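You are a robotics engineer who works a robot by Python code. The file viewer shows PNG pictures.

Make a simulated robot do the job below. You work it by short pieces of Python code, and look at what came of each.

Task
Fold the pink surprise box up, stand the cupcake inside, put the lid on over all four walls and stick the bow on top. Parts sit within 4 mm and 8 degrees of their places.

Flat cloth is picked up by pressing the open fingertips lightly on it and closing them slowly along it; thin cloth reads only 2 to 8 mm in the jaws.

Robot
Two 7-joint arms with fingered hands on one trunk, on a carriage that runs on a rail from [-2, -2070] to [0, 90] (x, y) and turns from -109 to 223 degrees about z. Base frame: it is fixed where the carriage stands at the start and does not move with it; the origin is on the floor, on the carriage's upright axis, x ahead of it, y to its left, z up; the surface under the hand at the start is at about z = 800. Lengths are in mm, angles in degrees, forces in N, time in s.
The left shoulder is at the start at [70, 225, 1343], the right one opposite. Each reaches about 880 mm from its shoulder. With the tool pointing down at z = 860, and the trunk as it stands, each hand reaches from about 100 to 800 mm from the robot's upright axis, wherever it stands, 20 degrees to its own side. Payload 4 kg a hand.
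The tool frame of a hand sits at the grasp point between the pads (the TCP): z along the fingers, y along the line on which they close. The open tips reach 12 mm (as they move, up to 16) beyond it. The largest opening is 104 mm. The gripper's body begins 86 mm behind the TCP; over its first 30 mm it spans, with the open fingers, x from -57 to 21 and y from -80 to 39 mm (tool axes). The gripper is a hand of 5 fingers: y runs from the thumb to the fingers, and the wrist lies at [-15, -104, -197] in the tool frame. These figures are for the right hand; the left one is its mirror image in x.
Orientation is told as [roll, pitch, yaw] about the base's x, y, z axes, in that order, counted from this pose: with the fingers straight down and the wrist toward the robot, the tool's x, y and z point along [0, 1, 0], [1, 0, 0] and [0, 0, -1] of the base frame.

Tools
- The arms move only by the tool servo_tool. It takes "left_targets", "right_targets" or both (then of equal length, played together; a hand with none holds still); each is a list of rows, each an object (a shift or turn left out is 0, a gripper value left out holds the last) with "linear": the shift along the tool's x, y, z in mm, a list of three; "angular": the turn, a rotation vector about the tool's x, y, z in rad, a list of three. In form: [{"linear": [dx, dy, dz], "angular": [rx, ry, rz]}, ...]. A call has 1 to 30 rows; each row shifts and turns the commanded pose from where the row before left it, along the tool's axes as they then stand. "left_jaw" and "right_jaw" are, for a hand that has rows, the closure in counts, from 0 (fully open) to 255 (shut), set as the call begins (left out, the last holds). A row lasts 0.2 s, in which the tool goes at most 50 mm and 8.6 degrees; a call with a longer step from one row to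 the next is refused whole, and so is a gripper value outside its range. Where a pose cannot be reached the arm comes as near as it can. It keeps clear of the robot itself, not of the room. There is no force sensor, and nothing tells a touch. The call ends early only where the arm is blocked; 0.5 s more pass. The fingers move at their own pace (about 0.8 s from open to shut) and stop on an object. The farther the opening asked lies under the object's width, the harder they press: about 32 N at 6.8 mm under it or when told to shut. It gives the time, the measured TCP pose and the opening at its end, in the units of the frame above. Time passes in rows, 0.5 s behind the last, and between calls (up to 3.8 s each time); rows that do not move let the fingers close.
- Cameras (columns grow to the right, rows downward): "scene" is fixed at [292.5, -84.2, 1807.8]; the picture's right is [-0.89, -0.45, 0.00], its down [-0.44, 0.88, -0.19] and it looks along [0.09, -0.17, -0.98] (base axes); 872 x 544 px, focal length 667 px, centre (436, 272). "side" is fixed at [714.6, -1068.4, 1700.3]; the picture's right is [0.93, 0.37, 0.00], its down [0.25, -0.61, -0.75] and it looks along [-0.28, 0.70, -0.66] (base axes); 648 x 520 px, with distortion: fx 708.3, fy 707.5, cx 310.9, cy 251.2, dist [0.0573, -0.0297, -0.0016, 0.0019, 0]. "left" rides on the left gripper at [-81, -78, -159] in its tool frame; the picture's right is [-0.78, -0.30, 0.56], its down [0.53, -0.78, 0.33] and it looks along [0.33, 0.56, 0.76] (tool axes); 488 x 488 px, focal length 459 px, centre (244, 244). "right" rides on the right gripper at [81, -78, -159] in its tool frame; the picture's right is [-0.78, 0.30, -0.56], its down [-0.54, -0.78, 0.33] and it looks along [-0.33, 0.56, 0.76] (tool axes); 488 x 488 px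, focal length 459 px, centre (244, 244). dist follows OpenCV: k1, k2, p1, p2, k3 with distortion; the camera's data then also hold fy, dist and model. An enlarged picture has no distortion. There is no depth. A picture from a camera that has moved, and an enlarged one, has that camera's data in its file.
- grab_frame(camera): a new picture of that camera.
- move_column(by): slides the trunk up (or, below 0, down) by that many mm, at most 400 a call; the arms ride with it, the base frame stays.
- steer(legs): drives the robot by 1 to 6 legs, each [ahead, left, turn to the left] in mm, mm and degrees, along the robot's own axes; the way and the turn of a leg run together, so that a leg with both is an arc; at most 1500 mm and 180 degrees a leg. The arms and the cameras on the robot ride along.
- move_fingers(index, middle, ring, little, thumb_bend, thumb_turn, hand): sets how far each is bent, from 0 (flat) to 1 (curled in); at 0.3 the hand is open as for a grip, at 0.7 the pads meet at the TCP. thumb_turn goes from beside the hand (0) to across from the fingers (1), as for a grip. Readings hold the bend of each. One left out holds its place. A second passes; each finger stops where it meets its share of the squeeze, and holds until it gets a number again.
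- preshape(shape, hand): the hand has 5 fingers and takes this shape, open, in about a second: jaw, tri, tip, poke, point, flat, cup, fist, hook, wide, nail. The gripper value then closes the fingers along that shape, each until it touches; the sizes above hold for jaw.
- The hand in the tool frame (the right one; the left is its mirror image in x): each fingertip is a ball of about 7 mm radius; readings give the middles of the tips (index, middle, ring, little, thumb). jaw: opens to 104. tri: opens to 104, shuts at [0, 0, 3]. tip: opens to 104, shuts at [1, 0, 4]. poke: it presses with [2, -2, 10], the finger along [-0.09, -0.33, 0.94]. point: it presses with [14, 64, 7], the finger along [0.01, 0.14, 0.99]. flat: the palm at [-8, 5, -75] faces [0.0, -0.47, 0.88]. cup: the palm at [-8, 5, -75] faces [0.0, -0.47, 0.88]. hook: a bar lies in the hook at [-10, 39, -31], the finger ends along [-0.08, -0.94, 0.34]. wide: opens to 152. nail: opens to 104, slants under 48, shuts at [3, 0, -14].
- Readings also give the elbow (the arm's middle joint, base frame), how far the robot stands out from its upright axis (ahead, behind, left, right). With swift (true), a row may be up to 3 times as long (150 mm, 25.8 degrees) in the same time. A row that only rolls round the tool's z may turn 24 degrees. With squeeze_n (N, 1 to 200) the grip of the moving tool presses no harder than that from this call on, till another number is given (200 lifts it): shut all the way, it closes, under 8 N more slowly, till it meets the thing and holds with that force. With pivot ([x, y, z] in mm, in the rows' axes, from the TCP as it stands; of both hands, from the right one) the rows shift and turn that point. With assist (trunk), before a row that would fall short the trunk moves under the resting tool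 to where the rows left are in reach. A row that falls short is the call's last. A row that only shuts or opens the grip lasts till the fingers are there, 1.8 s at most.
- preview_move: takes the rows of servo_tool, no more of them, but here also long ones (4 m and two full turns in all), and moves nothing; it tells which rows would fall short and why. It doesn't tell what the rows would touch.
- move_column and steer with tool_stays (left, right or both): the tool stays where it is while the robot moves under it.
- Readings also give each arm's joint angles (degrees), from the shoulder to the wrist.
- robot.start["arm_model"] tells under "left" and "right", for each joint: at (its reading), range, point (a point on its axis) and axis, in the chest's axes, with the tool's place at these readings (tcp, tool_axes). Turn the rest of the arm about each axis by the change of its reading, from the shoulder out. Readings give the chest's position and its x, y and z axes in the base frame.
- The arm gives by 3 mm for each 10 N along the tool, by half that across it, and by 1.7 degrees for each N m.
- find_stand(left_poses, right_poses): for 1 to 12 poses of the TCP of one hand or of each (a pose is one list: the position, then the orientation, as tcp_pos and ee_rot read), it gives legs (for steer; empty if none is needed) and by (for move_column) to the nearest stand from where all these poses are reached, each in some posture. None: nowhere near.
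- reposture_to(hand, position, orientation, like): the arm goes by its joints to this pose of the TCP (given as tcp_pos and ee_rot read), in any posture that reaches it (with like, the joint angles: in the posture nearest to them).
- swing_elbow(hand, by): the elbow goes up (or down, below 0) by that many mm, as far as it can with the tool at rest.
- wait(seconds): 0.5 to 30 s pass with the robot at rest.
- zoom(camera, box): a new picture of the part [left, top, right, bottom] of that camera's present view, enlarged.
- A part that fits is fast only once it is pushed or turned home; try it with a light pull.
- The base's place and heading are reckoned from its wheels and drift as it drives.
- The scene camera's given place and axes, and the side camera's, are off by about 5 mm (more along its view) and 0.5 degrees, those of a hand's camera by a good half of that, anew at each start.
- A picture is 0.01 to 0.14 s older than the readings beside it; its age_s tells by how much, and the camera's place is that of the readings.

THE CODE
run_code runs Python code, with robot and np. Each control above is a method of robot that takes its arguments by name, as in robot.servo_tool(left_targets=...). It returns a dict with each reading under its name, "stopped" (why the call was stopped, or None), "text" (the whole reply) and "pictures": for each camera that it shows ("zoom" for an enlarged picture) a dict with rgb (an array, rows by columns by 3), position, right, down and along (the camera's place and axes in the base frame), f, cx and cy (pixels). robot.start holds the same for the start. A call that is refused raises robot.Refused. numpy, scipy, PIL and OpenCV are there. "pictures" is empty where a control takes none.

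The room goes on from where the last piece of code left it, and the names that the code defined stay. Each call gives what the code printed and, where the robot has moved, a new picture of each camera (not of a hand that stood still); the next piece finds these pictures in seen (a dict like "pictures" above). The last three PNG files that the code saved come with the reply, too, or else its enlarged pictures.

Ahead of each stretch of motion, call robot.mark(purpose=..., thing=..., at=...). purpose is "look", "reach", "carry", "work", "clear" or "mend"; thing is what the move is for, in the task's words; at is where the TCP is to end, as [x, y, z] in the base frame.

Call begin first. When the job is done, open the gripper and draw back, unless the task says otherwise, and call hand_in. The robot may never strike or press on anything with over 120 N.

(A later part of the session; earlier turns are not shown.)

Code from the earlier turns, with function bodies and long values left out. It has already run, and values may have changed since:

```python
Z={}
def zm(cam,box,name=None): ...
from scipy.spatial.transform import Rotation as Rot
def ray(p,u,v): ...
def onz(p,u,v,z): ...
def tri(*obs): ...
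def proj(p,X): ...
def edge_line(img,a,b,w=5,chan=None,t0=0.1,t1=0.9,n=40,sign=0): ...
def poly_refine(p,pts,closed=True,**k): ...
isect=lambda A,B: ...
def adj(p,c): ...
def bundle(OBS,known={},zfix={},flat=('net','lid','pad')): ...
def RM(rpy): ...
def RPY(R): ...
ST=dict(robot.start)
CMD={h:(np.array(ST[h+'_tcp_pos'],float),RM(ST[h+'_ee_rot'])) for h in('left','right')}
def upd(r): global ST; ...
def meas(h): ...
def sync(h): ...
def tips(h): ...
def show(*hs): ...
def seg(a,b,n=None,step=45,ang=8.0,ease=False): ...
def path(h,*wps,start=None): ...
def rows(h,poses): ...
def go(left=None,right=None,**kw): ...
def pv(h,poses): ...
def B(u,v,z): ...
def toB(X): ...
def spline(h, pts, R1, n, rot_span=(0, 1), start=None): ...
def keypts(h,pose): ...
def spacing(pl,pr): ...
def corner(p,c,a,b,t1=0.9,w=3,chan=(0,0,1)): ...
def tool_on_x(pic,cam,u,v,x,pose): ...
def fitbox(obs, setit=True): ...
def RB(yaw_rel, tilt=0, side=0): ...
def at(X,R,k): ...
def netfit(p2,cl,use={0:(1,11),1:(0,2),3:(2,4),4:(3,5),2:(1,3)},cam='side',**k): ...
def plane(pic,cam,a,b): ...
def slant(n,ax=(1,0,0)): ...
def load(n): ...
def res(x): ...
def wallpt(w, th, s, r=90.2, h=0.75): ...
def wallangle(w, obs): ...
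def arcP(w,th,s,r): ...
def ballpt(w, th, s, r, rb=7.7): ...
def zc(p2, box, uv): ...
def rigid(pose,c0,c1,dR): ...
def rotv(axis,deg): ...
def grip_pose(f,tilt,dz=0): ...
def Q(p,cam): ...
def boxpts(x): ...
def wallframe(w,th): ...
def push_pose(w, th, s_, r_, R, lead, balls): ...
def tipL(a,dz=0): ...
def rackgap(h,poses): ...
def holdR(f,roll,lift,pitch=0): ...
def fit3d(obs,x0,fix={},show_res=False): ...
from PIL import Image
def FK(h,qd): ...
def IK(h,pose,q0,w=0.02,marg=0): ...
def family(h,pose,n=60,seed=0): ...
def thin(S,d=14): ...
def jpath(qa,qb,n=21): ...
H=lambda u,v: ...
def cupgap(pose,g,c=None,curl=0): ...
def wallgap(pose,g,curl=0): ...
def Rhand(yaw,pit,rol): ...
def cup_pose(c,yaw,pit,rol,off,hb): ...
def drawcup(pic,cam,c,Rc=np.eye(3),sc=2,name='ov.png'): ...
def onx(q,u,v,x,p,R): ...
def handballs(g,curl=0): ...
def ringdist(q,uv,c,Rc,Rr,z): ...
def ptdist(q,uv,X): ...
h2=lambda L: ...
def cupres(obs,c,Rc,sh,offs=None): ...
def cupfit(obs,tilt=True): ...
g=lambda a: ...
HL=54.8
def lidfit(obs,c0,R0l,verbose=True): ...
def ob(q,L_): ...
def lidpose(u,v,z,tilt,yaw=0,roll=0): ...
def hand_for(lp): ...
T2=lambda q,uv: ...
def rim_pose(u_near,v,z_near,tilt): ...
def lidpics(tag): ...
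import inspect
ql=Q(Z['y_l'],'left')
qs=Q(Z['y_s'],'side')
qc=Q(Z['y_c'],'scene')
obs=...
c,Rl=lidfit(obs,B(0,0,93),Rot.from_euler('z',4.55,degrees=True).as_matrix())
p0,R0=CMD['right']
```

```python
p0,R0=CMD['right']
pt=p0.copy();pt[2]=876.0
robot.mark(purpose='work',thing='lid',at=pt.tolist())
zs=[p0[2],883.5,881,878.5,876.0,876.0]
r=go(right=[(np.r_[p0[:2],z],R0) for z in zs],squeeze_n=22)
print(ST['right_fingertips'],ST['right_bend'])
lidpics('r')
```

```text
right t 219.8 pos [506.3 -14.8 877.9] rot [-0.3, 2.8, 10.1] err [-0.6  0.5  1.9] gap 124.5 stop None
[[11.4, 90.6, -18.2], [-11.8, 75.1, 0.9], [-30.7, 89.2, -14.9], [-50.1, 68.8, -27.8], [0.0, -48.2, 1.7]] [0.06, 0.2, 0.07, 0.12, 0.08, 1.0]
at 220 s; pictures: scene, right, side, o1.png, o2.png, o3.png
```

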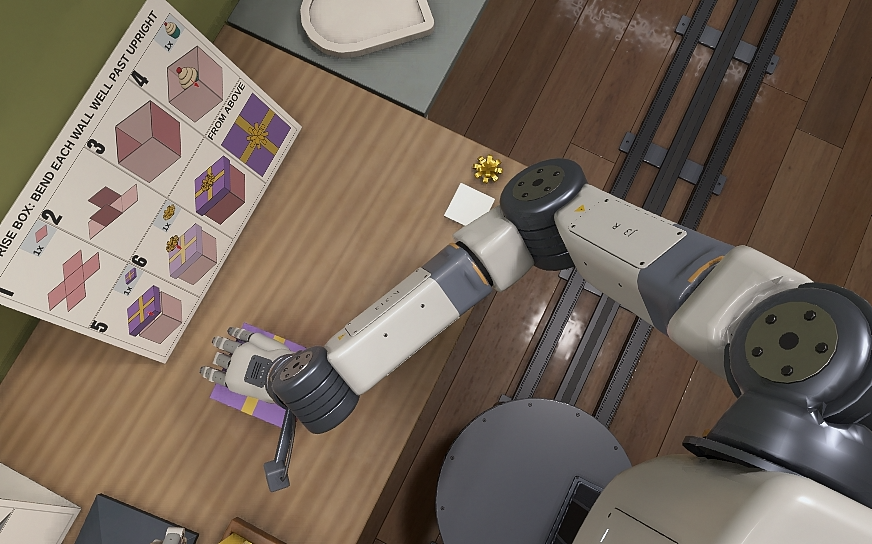

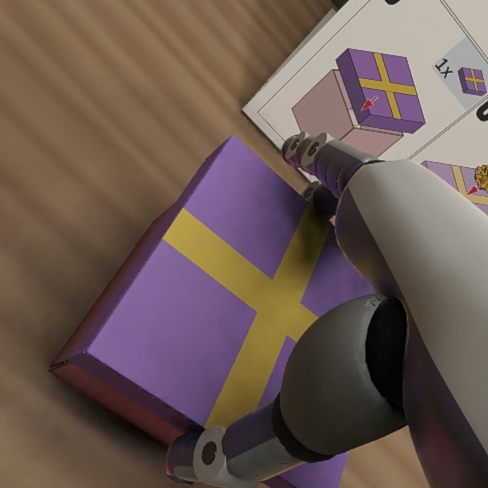

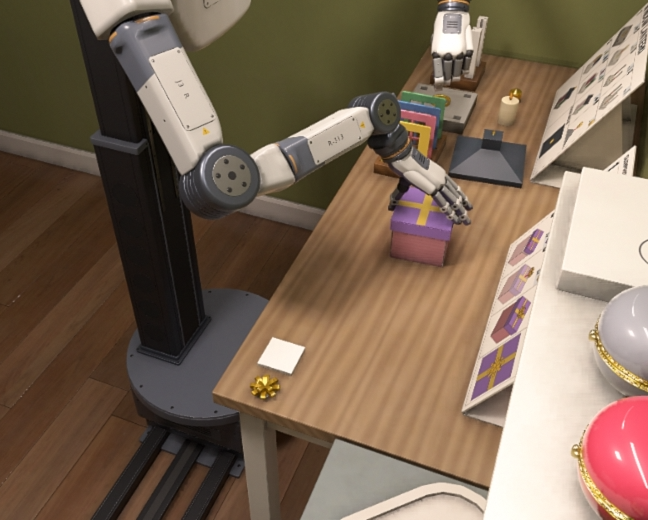

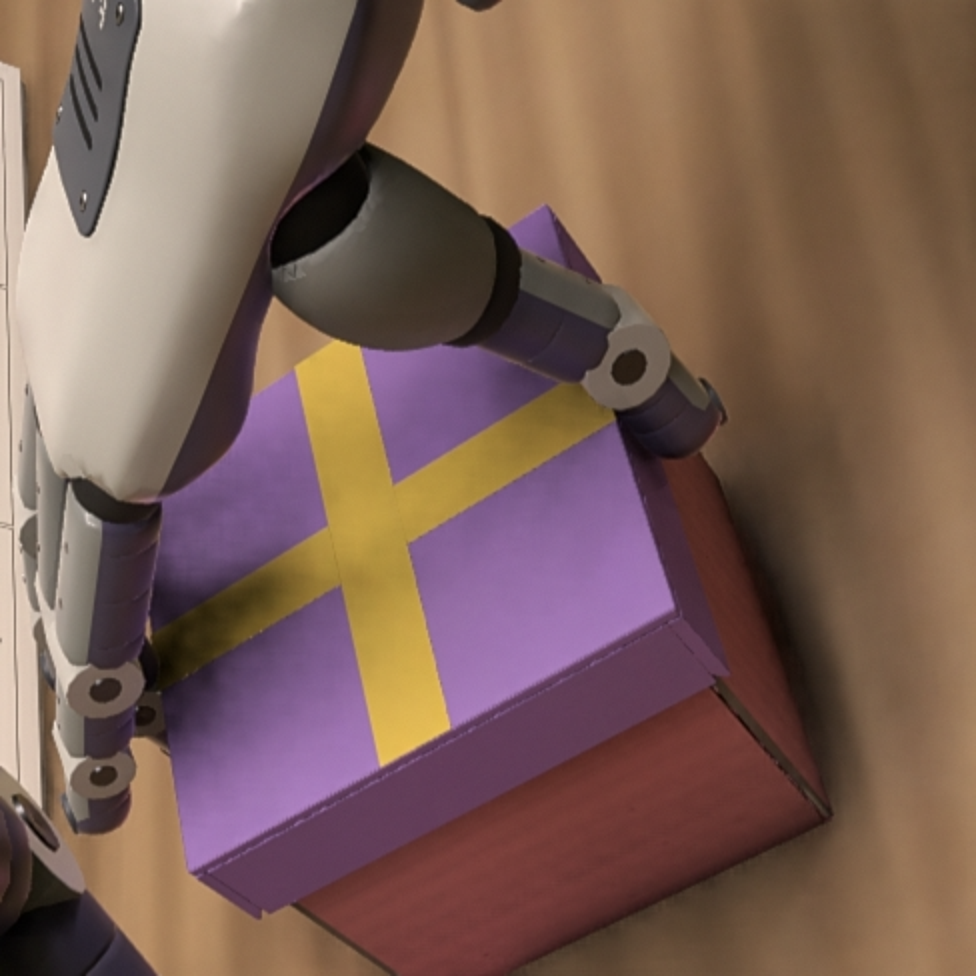

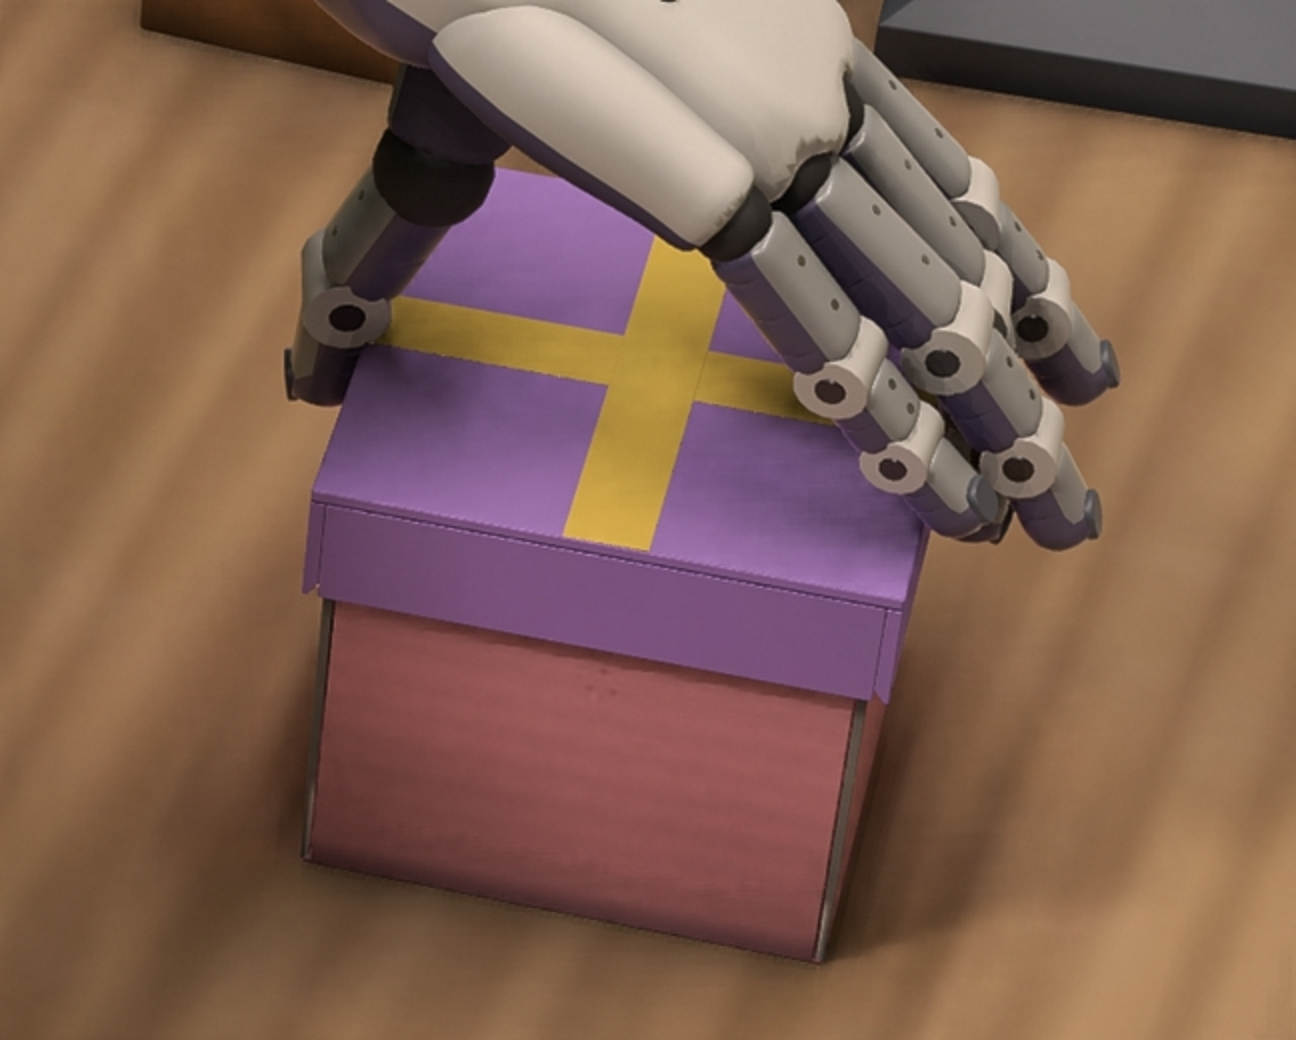

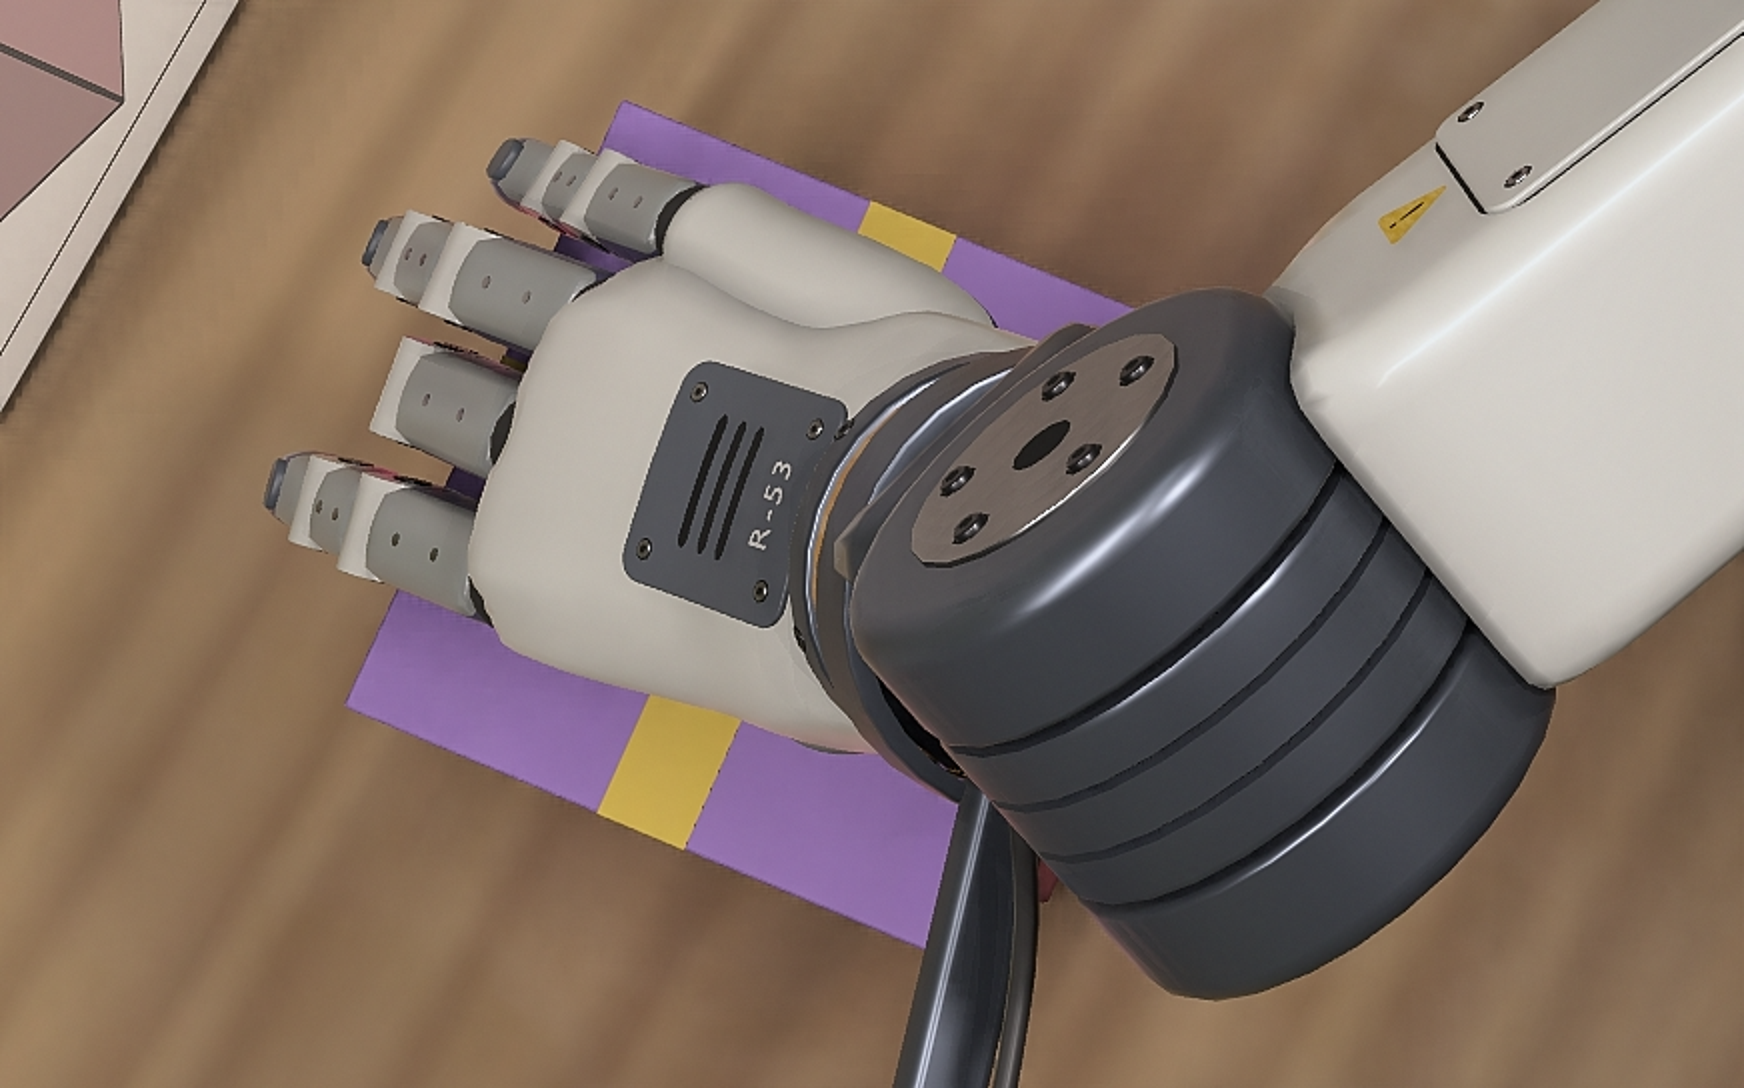

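```python
ql=Q(Z['r_l'],'left');qs=Q(Z['r_s'],'side');qc=Q(Z['r_c'],'scene')
obs=ob(qc,[((HL,-HL,0),(623,100)),((HL,HL,0),(347,705))])+ob(ql,[((-HL,HL,0),(678,611)),((HL,HL,0),(191,873)),((-HL,-HL,0),(547,205))])+ob(qs,[((-HL,-HL,0),(313,490)),((HL,-HL,0),(902,601))])
c,Rl=lidfit(obs,B(0,0,93),Rot.from_euler('z',4.55,degrees=True).as_matrix())
print(toB(c))
_=zm('scene',[452,146,524,191],'W2_c');Image.fromarray(Z['W2_c']['rgb']).resize((1744,1088),Image.LANCZOS).save('o1.png')
_=zm('side',[235,363,295,411],'W2_s');Image.fromarray(Z['W2_s']['rgb']).resize((1296,1040),Image.LANCZOS).save('o2.png')
_=zm('scene',[120,90,300,290],'SH');Image.fromarray(Z['SH']['rgb']).resize((Z['SH']['rgb'].shape[1]*2,Z['SH']['rgb'].shape[0]*2),Image.LANCZOS).save('o3.png')
for k in ['W2_c','W2_s','W_c','W_s']:print(k,Z[k]['rgb'].shape,Z[k]['f'])
```

```text
lid [521.  -18.7 893.3] [-0.4 -0.   4.7] res [0.2 0.2 0.1 1.  0.6 0.5 0.4]
[ 0.1  1.2 92.9]
W2_c (544, 872, 3) 8060.9
W2_s (520, 648, 3) 7650.4
W_c (544, 872, 3) 9068.5
W_s (520, 648, 3) 9198.2
at 220 s; pictures: o1.png, o2.png, o3.png
```

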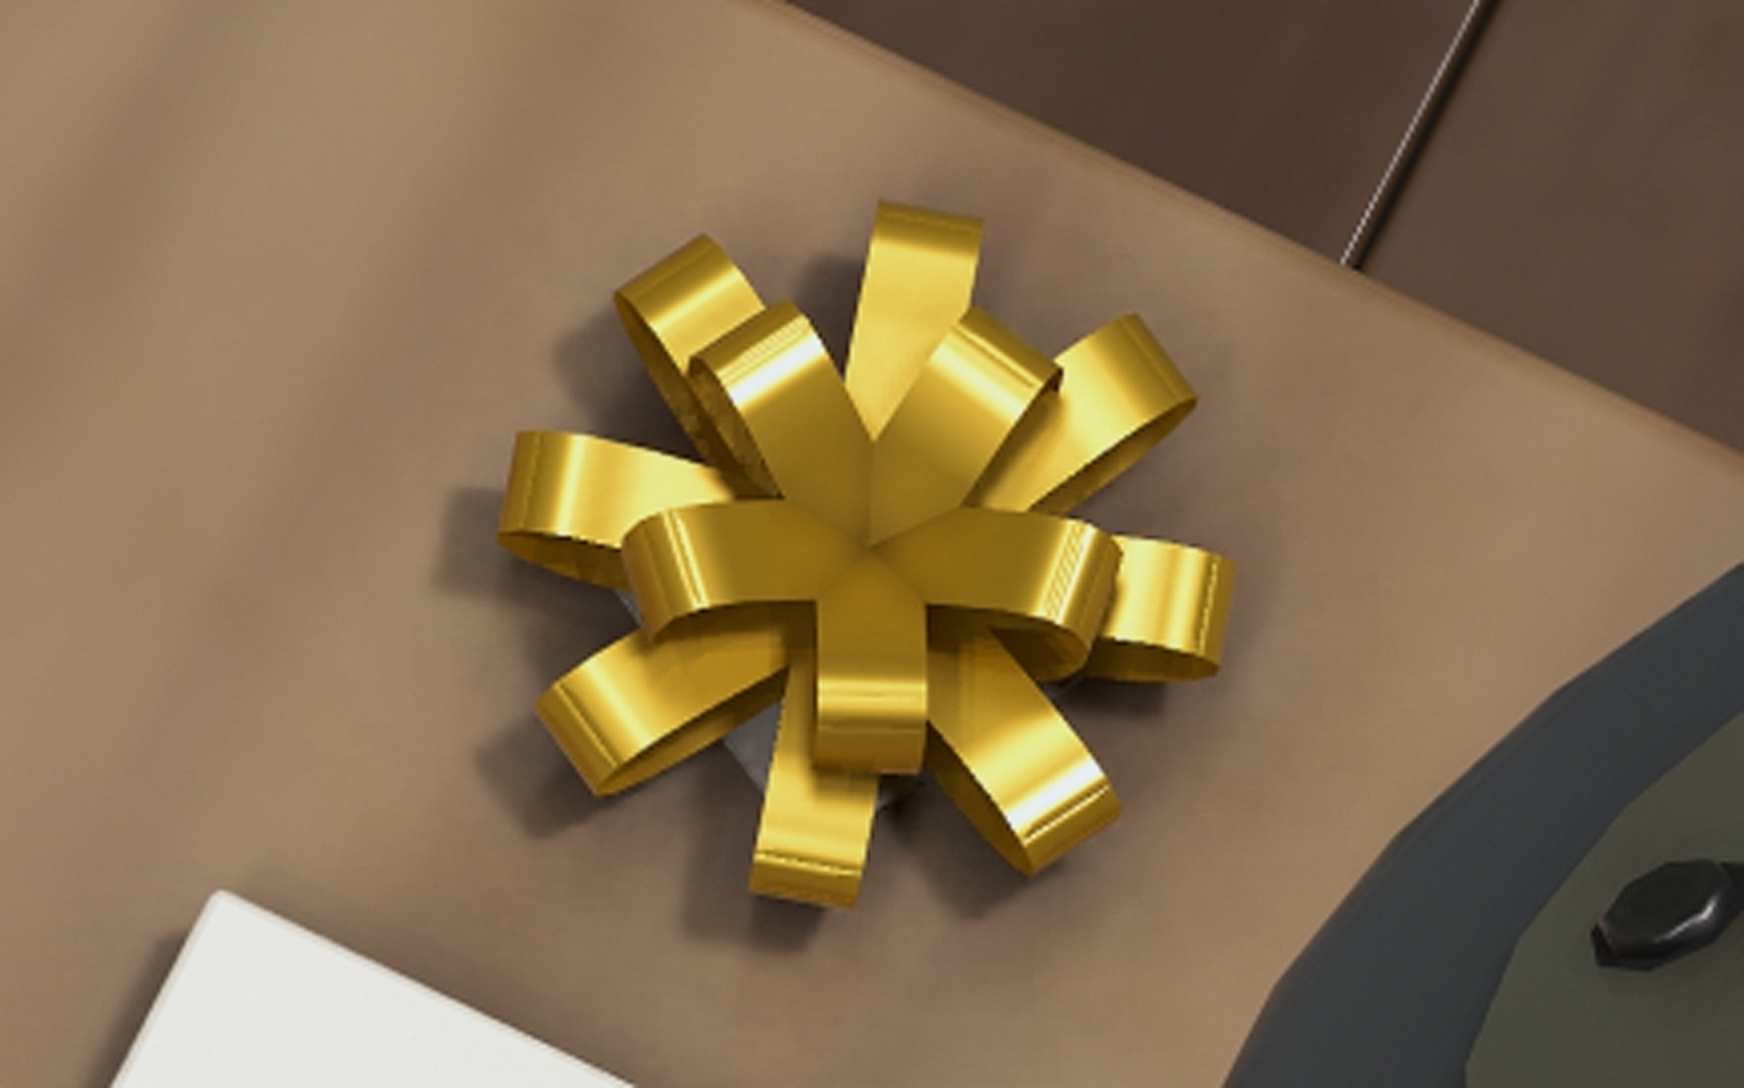

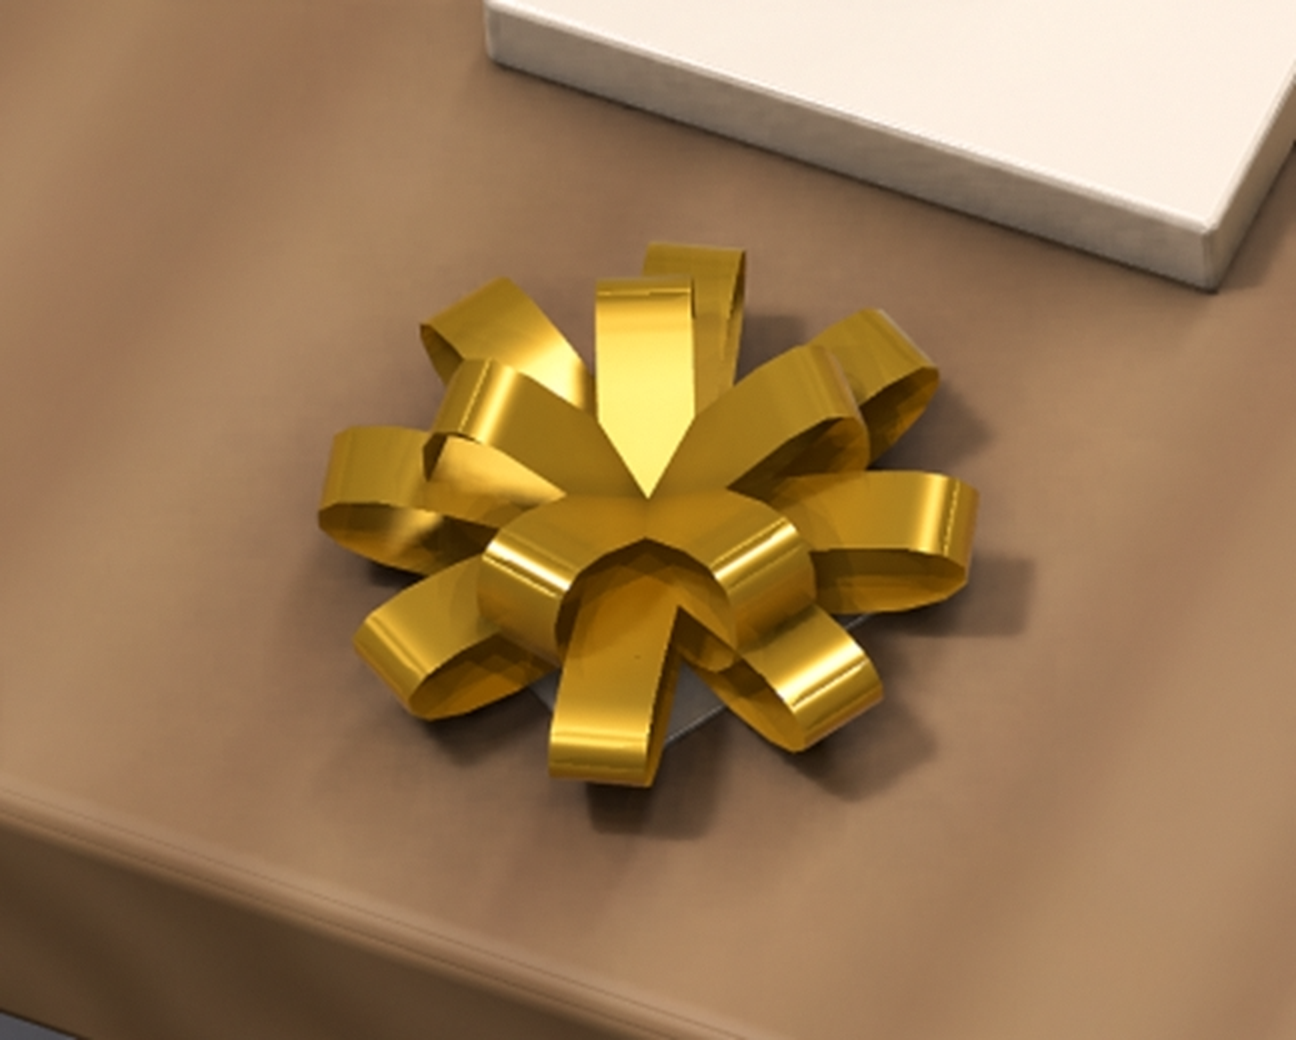

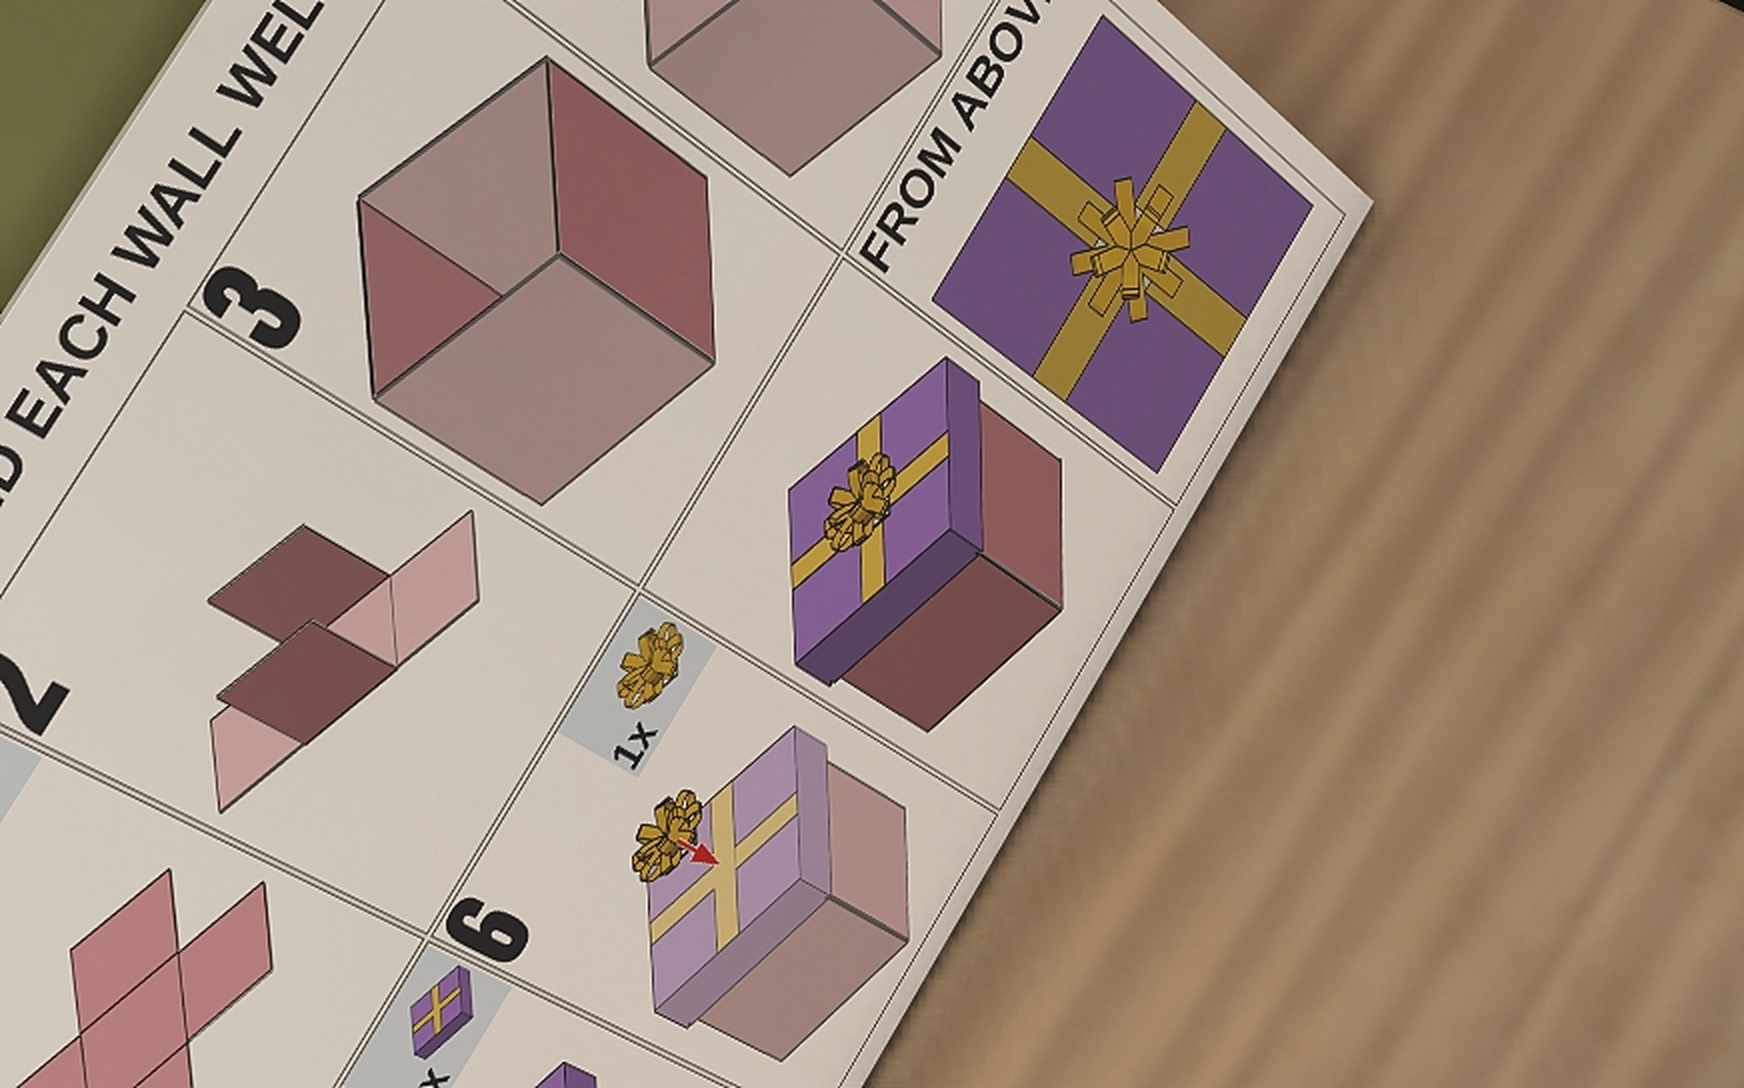

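```python
qc=Q(Z['W2_c'],'scene');qs=Q(Z['W2_s'],'side')
def t2(a,b):
    a=h2([a])[0];b=h2([b])[0]
    return tri((qc,*a),(qs,*b))
print('centre',t2((870,545),(647,497)))
# corners of lower loops: scene <-> side
pairs={'L0a':((878,202),(652,770)),'L0b':((983,217),(550,762)),
 'L6a':((517,433),(968,556)),'L6b':((500,540),(978,482)),
 'L2a':((1236,560),(320,510)),'L4a':((750,890),(746,252)),'L4b':((855,907),(648,245)),
 'L7a':((614,293),(882,690)),'L7b':((706,235),(802,738)),
 'L1a':((1137,314),(410,700)),'L1b':((1196,397),(354,645)),
 'L5a':((538,707),(938,370)),'L5b':((600,796),(878,310)),
 'L3a':((1120,818),(420,327)),'L3b':((1030,875),(505,277)),
 'U0a':((818,690),(692,283)),'U0b':((925,690),(597,283)),
 'U2a':((697,362),(712,565)),'U3':((1055,375),(485,555))}
for k,(a,b) in pairs.items():print(k,t2(a,b))
```

```text
centre (array([ 384.1, -449.9,  810.2]), [0.0, 0.0])
L0a (array([ 394.2, -471.6,  809.5]), [0.2, 0.2])
L0b (array([ 387.3, -473.7,  809.7]), [0.0, 0.0])
L6a (array([ 408.1, -446.4,  810.5]), [0.0, 0.0])
L6b (array([ 405.9, -439.5,  809.9]), [0.0, 0.0])
L2a (array([ 362.4, -459.6,  810.1]), [0.0, 0.0])
L4a (array([ 381.1, -425.6,  808.9]), [0.0, 0.0])
L4b (array([ 374.3, -427.7,  809. ]), [0.2, 0.2])
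L7a (array([ 406.7, -458.5,  808.9]), [0.1, 0.1])
L7b (array([ 403.1, -464.7,  809.2]), [0.0, 0.0])
L1a (array([ 375.5, -472.2,  809.4]), [0.0, 0.0])
L1b (array([ 369.6, -469. ,  809. ]), [0.1, 0.1])
L5a (array([ 398.8, -430.6,  809.1]), [0.0, 0.0])
L5b (array([ 392.5, -427. ,  809. ]), [0.1, 0.1])
L3a (array([ 361.6, -440.8,  808.8]), [0.1, 0.1])
L3b (array([ 365.4, -434.5,  809.1]), [0.1, 0.1])
U0a (array([ 382.1, -436.5,  818.4]), [0.1, 0.1])
U0b (array([ 375.9, -439.4,  818.9]), [0.1, 0.1])
U2a (array([ 396. , -455.8,  815.1]), [3.5, 3.5])
U3 (array([ 377.8, -463.3,  816.6]), [0.1, 0.1])
at 220 s; pictures: none, as the robot has not moved
```

```python
q=ST['right_joint angles']
for nm,p,rp in [('press',B(0,0,100),[0,0,4]),('mid',[460,-230,930],[0,0,-2]),('bow',[384,-449.7,813],[0,0,-6.7]),('mid',[460,-230,940],[0,0,10]),('place',B(0,0,106),[0,0,27.4])]:
    q,e=IK('right',(np.array(p,float),RM(rp)),q,marg=5);print(nm,q.round(0),round(e,2),FK('right',q)[2][3].round(0))
r=pv('right',[(B(0,0,125),RM([0,0,4])),(np.array([384,-449.7,900.]),RM([0,0,-6.7])),(np.array([384,-449.7,813.]),RM([0,0,-6.7])),(np.array([384,-449.7,900.]),RM([0,0,-6.7])),(B(0,0,140),RM([0,0,27.4])),(B(0,0,106),RM([0,0,27.4]))])
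```

```text
press [ 41.  23. -69.  97.  19. -71.  54.] 0.0 [ 283. -339. 1105.]
mid [ 33.  59. -64. 119.  27. -61.  57.] 0.01 [ 179. -508. 1191.]
bow [ 12.  77. -64.  97.  14. -18.  69.] 0.02 [  96. -553. 1256.]
mid [ 37.  63. -66. 119.  35. -53.  43.] 0.01 [ 180. -518. 1211.]
place [ 48.  28. -75.  96.  36. -57.  32.] 0.01 [ 300. -367. 1138.]
every row is in reach
right fingertips at the last pose, as now bent (base frame): [[586.0, 45.0, 919.0], [587.0, 17.0, 901.0], [610.0, 11.0, 916.0], [607.0, -16.0, 931.0], [482.0, -49.0, 907.0]]
at 220 s; pictures: scene, side
```

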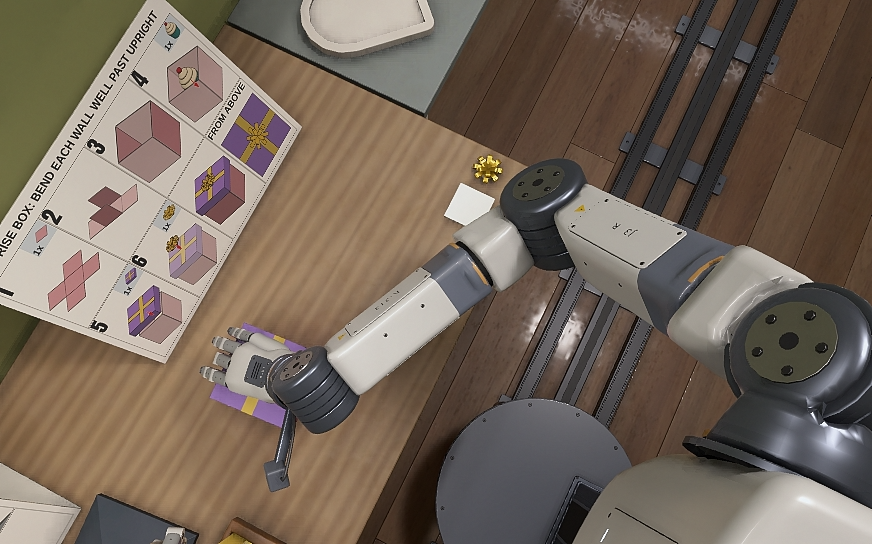

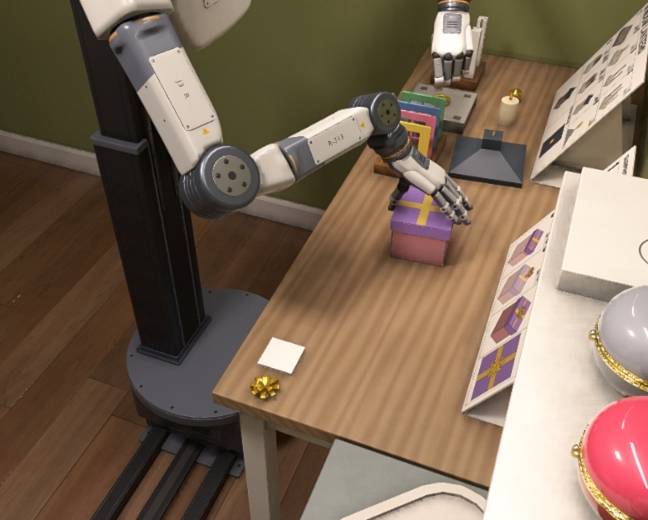

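```python
pA=B(0,0,0);pA[2]=926
robot.mark(purpose='clear',thing='lid',at=pA.tolist())
r=upd(robot.move_fingers(middle=0.11,hand='right'))
print(ST['right_fingertips'],ST['right_bend']);show('right')
p0,R0=CMD['right']
P=[(p0+[-3,0,4],R0),(p0+[-4.5,0,16],R0),(p0+[-3,0,33],R0)]
P+=seg(P[-1],(pA,RM([0,0,5])),n=2)
P[-2]=(P[-2][0]+[0,0,3],P[-2][1])
r=go(right=P)
lidpics('s')
```

```text
[[11.4, 90.6, -18.2], [-12.2, 91.0, -6.0], [-30.7, 89.2, -14.9], [-51.5, 73.3, -31.7], [0.0, -48.2, 1.7]] [0.06, 0.11, 0.07, 0.05, 0.33, 1.0]
right t 220.7 pos [506.6 -14.6 875.6] rot [-0.2, 3.3, 10.2] err [-0.3  0.7 -0.4] gap 125.3 stop None
right t 222.1 pos [521.3 -17.7 925.6] rot [-0.2, 3.2, 14.9] err [ 0.3  2.2 -0.4] gap 125.1 stop None
at 222 s; pictures: scene, right, side, o1.png, o2.png, o3.png
```

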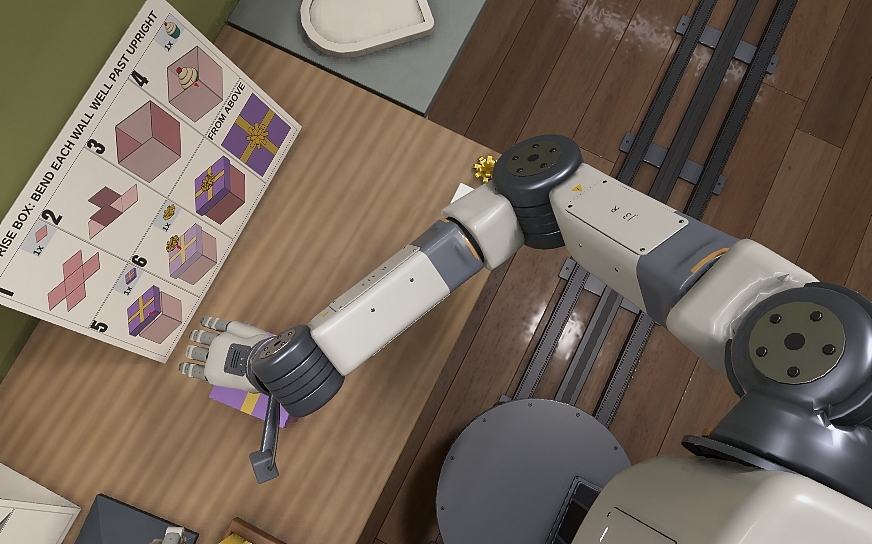

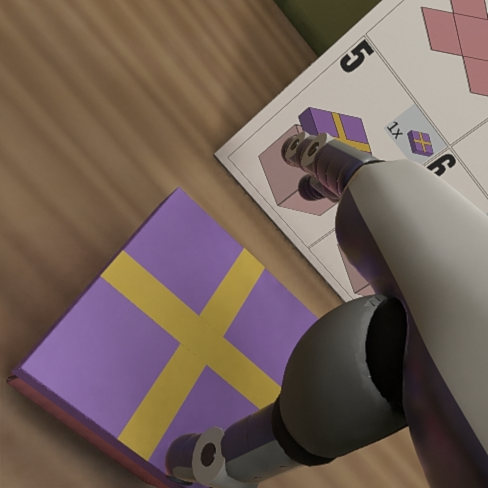

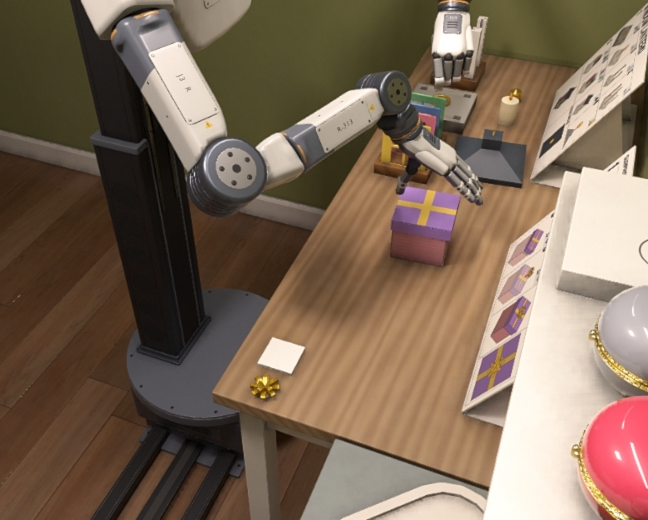

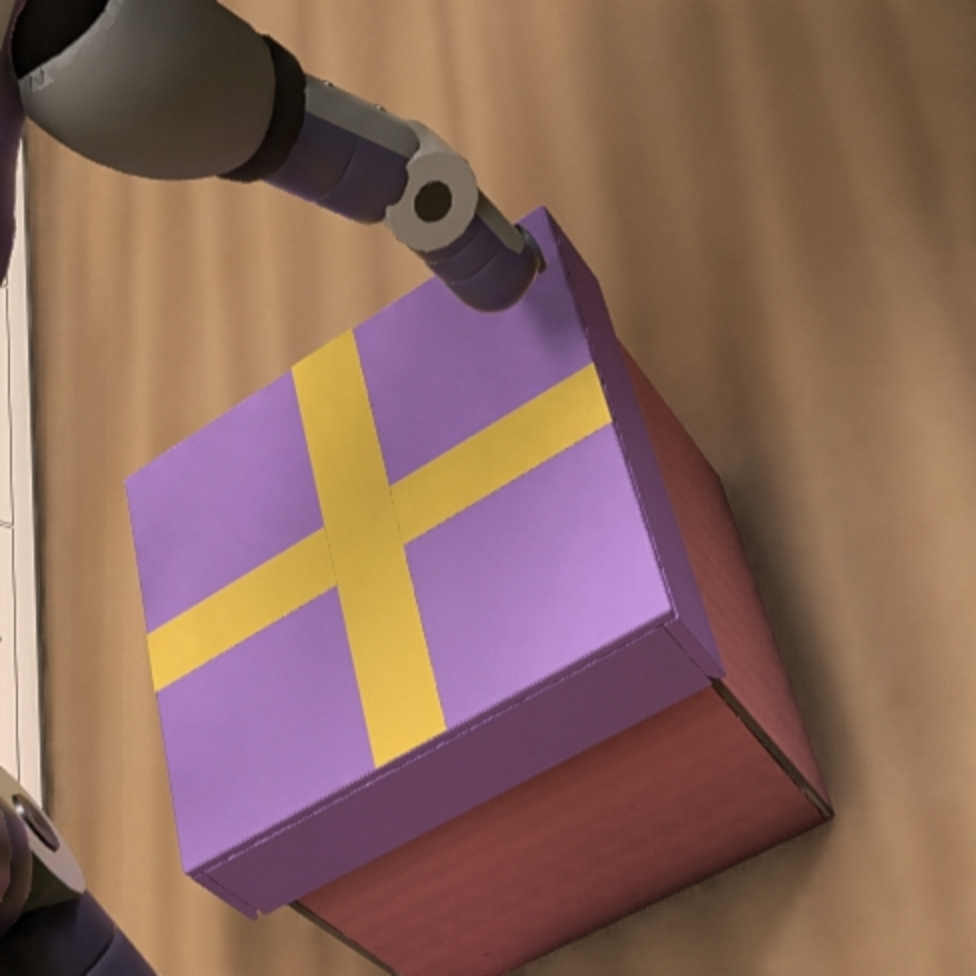

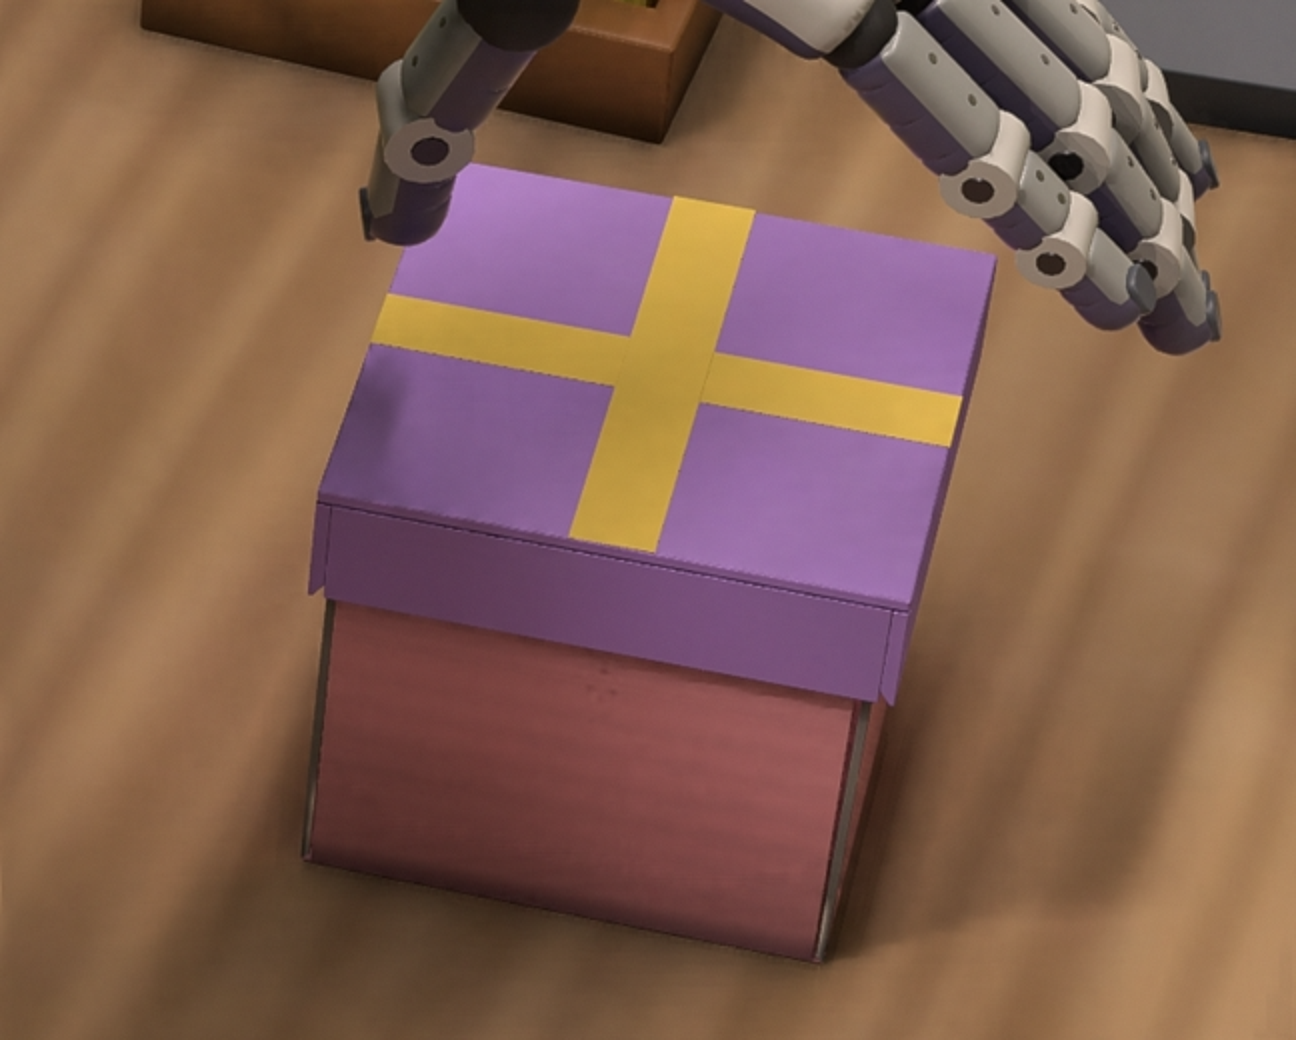

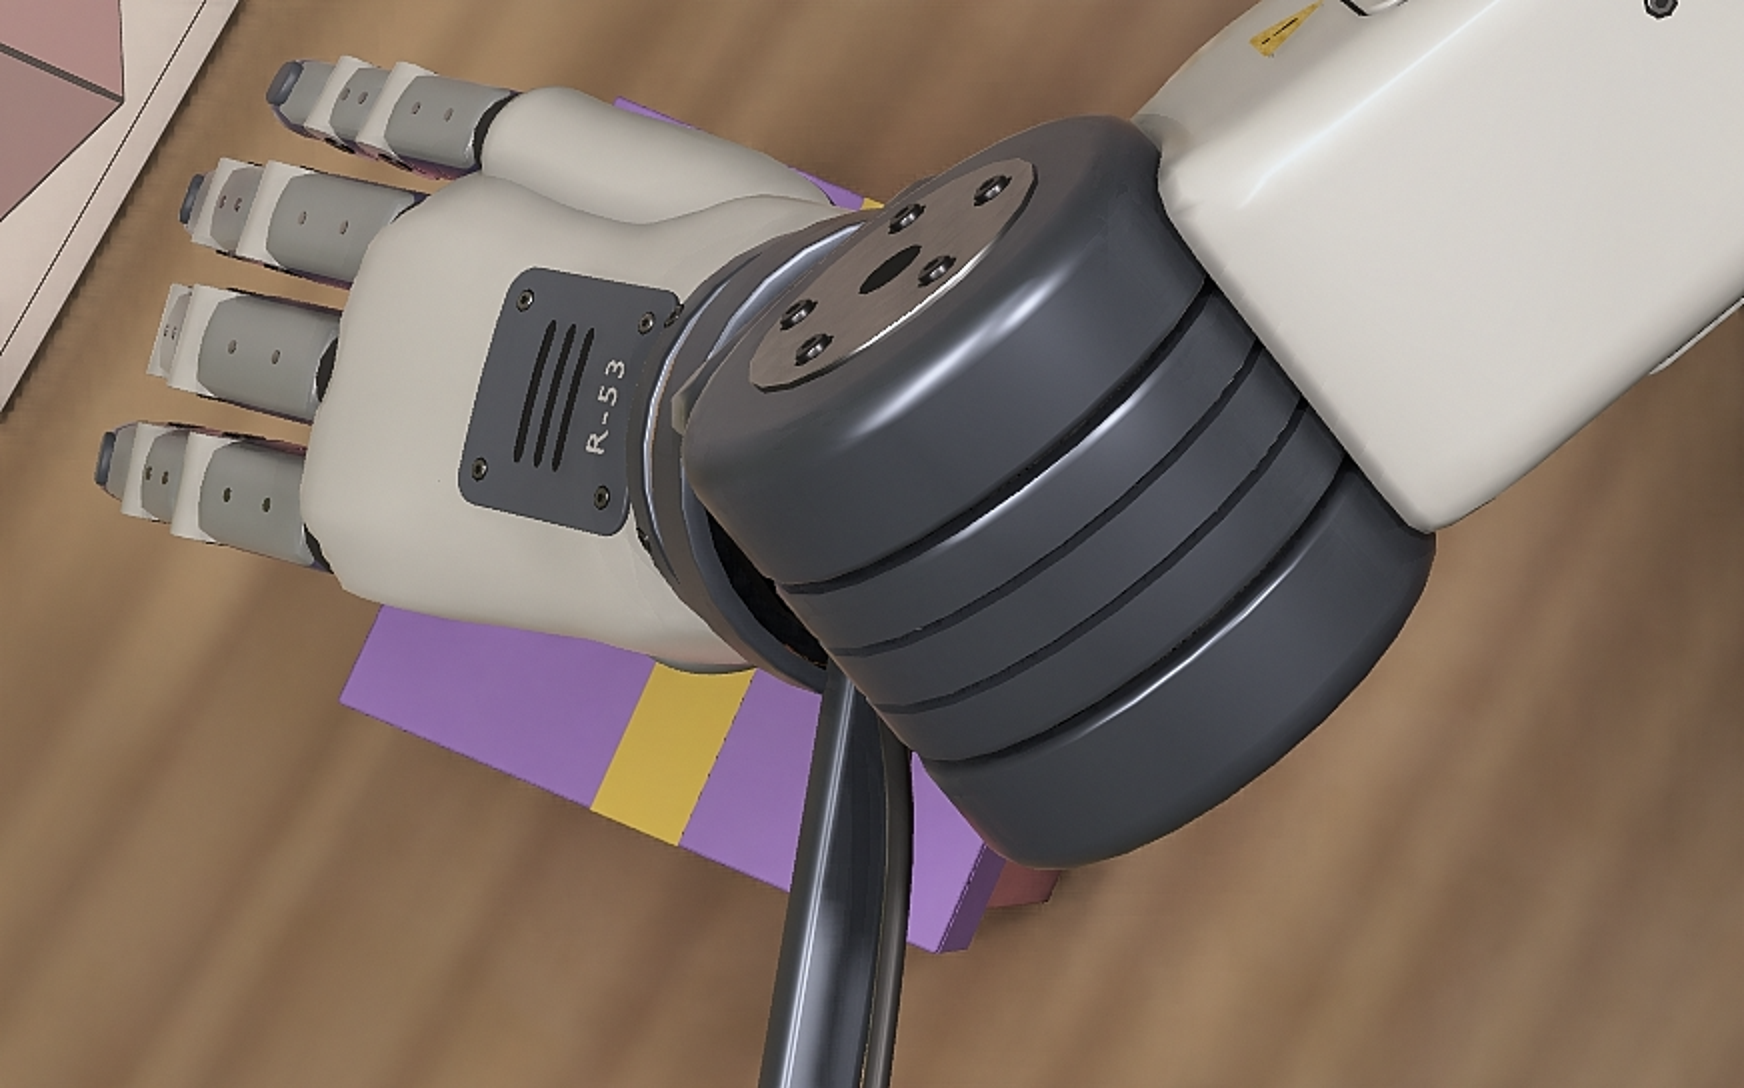

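```python
import types
mine={'p0','R0','P','c','Rl','q','r','pt','zs','obs','ql','qs','qc','f','k','a','b','am','nm','p','rp','e','pairs','t2','pA','PSEAT'}
def names(co):
    s=set()
    import dis
    for i in dis.get_instructions(co):
        if i.opname in('LOAD_GLOBAL','LOAD_NAME'):s.add(i.argval)
    for x in co.co_consts:
        if isinstance(x,types.CodeType):s|=names(x)
    return s
for n_,v_ in list(globals().items()):
    if isinstance(v_,types.FunctionType) and v_.__globals__ is globals():
        u_=names(v_.__code__)&mine
        if u_:print(n_,u_)
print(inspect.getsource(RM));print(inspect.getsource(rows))
```

```text
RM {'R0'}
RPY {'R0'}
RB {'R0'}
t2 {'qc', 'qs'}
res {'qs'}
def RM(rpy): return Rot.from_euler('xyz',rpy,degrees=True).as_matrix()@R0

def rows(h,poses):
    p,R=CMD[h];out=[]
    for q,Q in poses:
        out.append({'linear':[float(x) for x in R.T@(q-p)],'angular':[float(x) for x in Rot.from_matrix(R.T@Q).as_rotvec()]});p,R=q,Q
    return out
at 222 s; pictures: none, as the robot has not moved
```

```python
R0=np.array([[0,1,0],[1,0,0],[0,0,-1.]])
print(RPY(CMD['right'][1]),ST['right_ee_rot'])
pc=np.array([521.5,-20.0,896.5])
robot.mark(purpose='work',thing='lid',at=pc.tolist())
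r=upd(robot.preshape(shape='tip',hand='right'))
print(ST['right_fingertips'])
Rp=RM([0,0,5])
P=path('right',([521.5,-20,917],Rp,dict(n=4)),([521.5,-20,907],Rp,dict(n=1)),(pc,Rp,dict(n=3)))
r=go(right=P,right_jaw=255,squeeze_n=30)
print(ST['right_fingertips'],tips('right').round(1))
lidpics('t')
```

```text
[-0.2  3.3 15. ] [-0.2, 3.2, 14.9]
[[-0.7, 59.5, 2.0], [-8.3, -3.1, -44.0], [-25.4, -6.8, -53.5], [-36.9, -8.1, -56.2], [1.2, -59.4, 2.2]]
right t 225.3 pos [522.5 -18.  905.5] rot [0.5, -0.5, 5.2] err [1. 2. 9.] gap 57.9 stop None
[[-1.2, 32.5, 3.9], [-9.2, -4.0, -46.7], [-25.5, -7.5, -54.9], [-37.0, -8.3, -62.5], [-0.4, -40.4, 3.7]] [[555.  -16.2 901.9]
 [519.  -28.  952.1]
 [516.9 -44.6 960.1]
 [517.1 -56.2 967.6]
 [482.3 -22.  901.4]]
at 225 s; pictures: scene, right, side, o1.png, o2.png, o3.png
```

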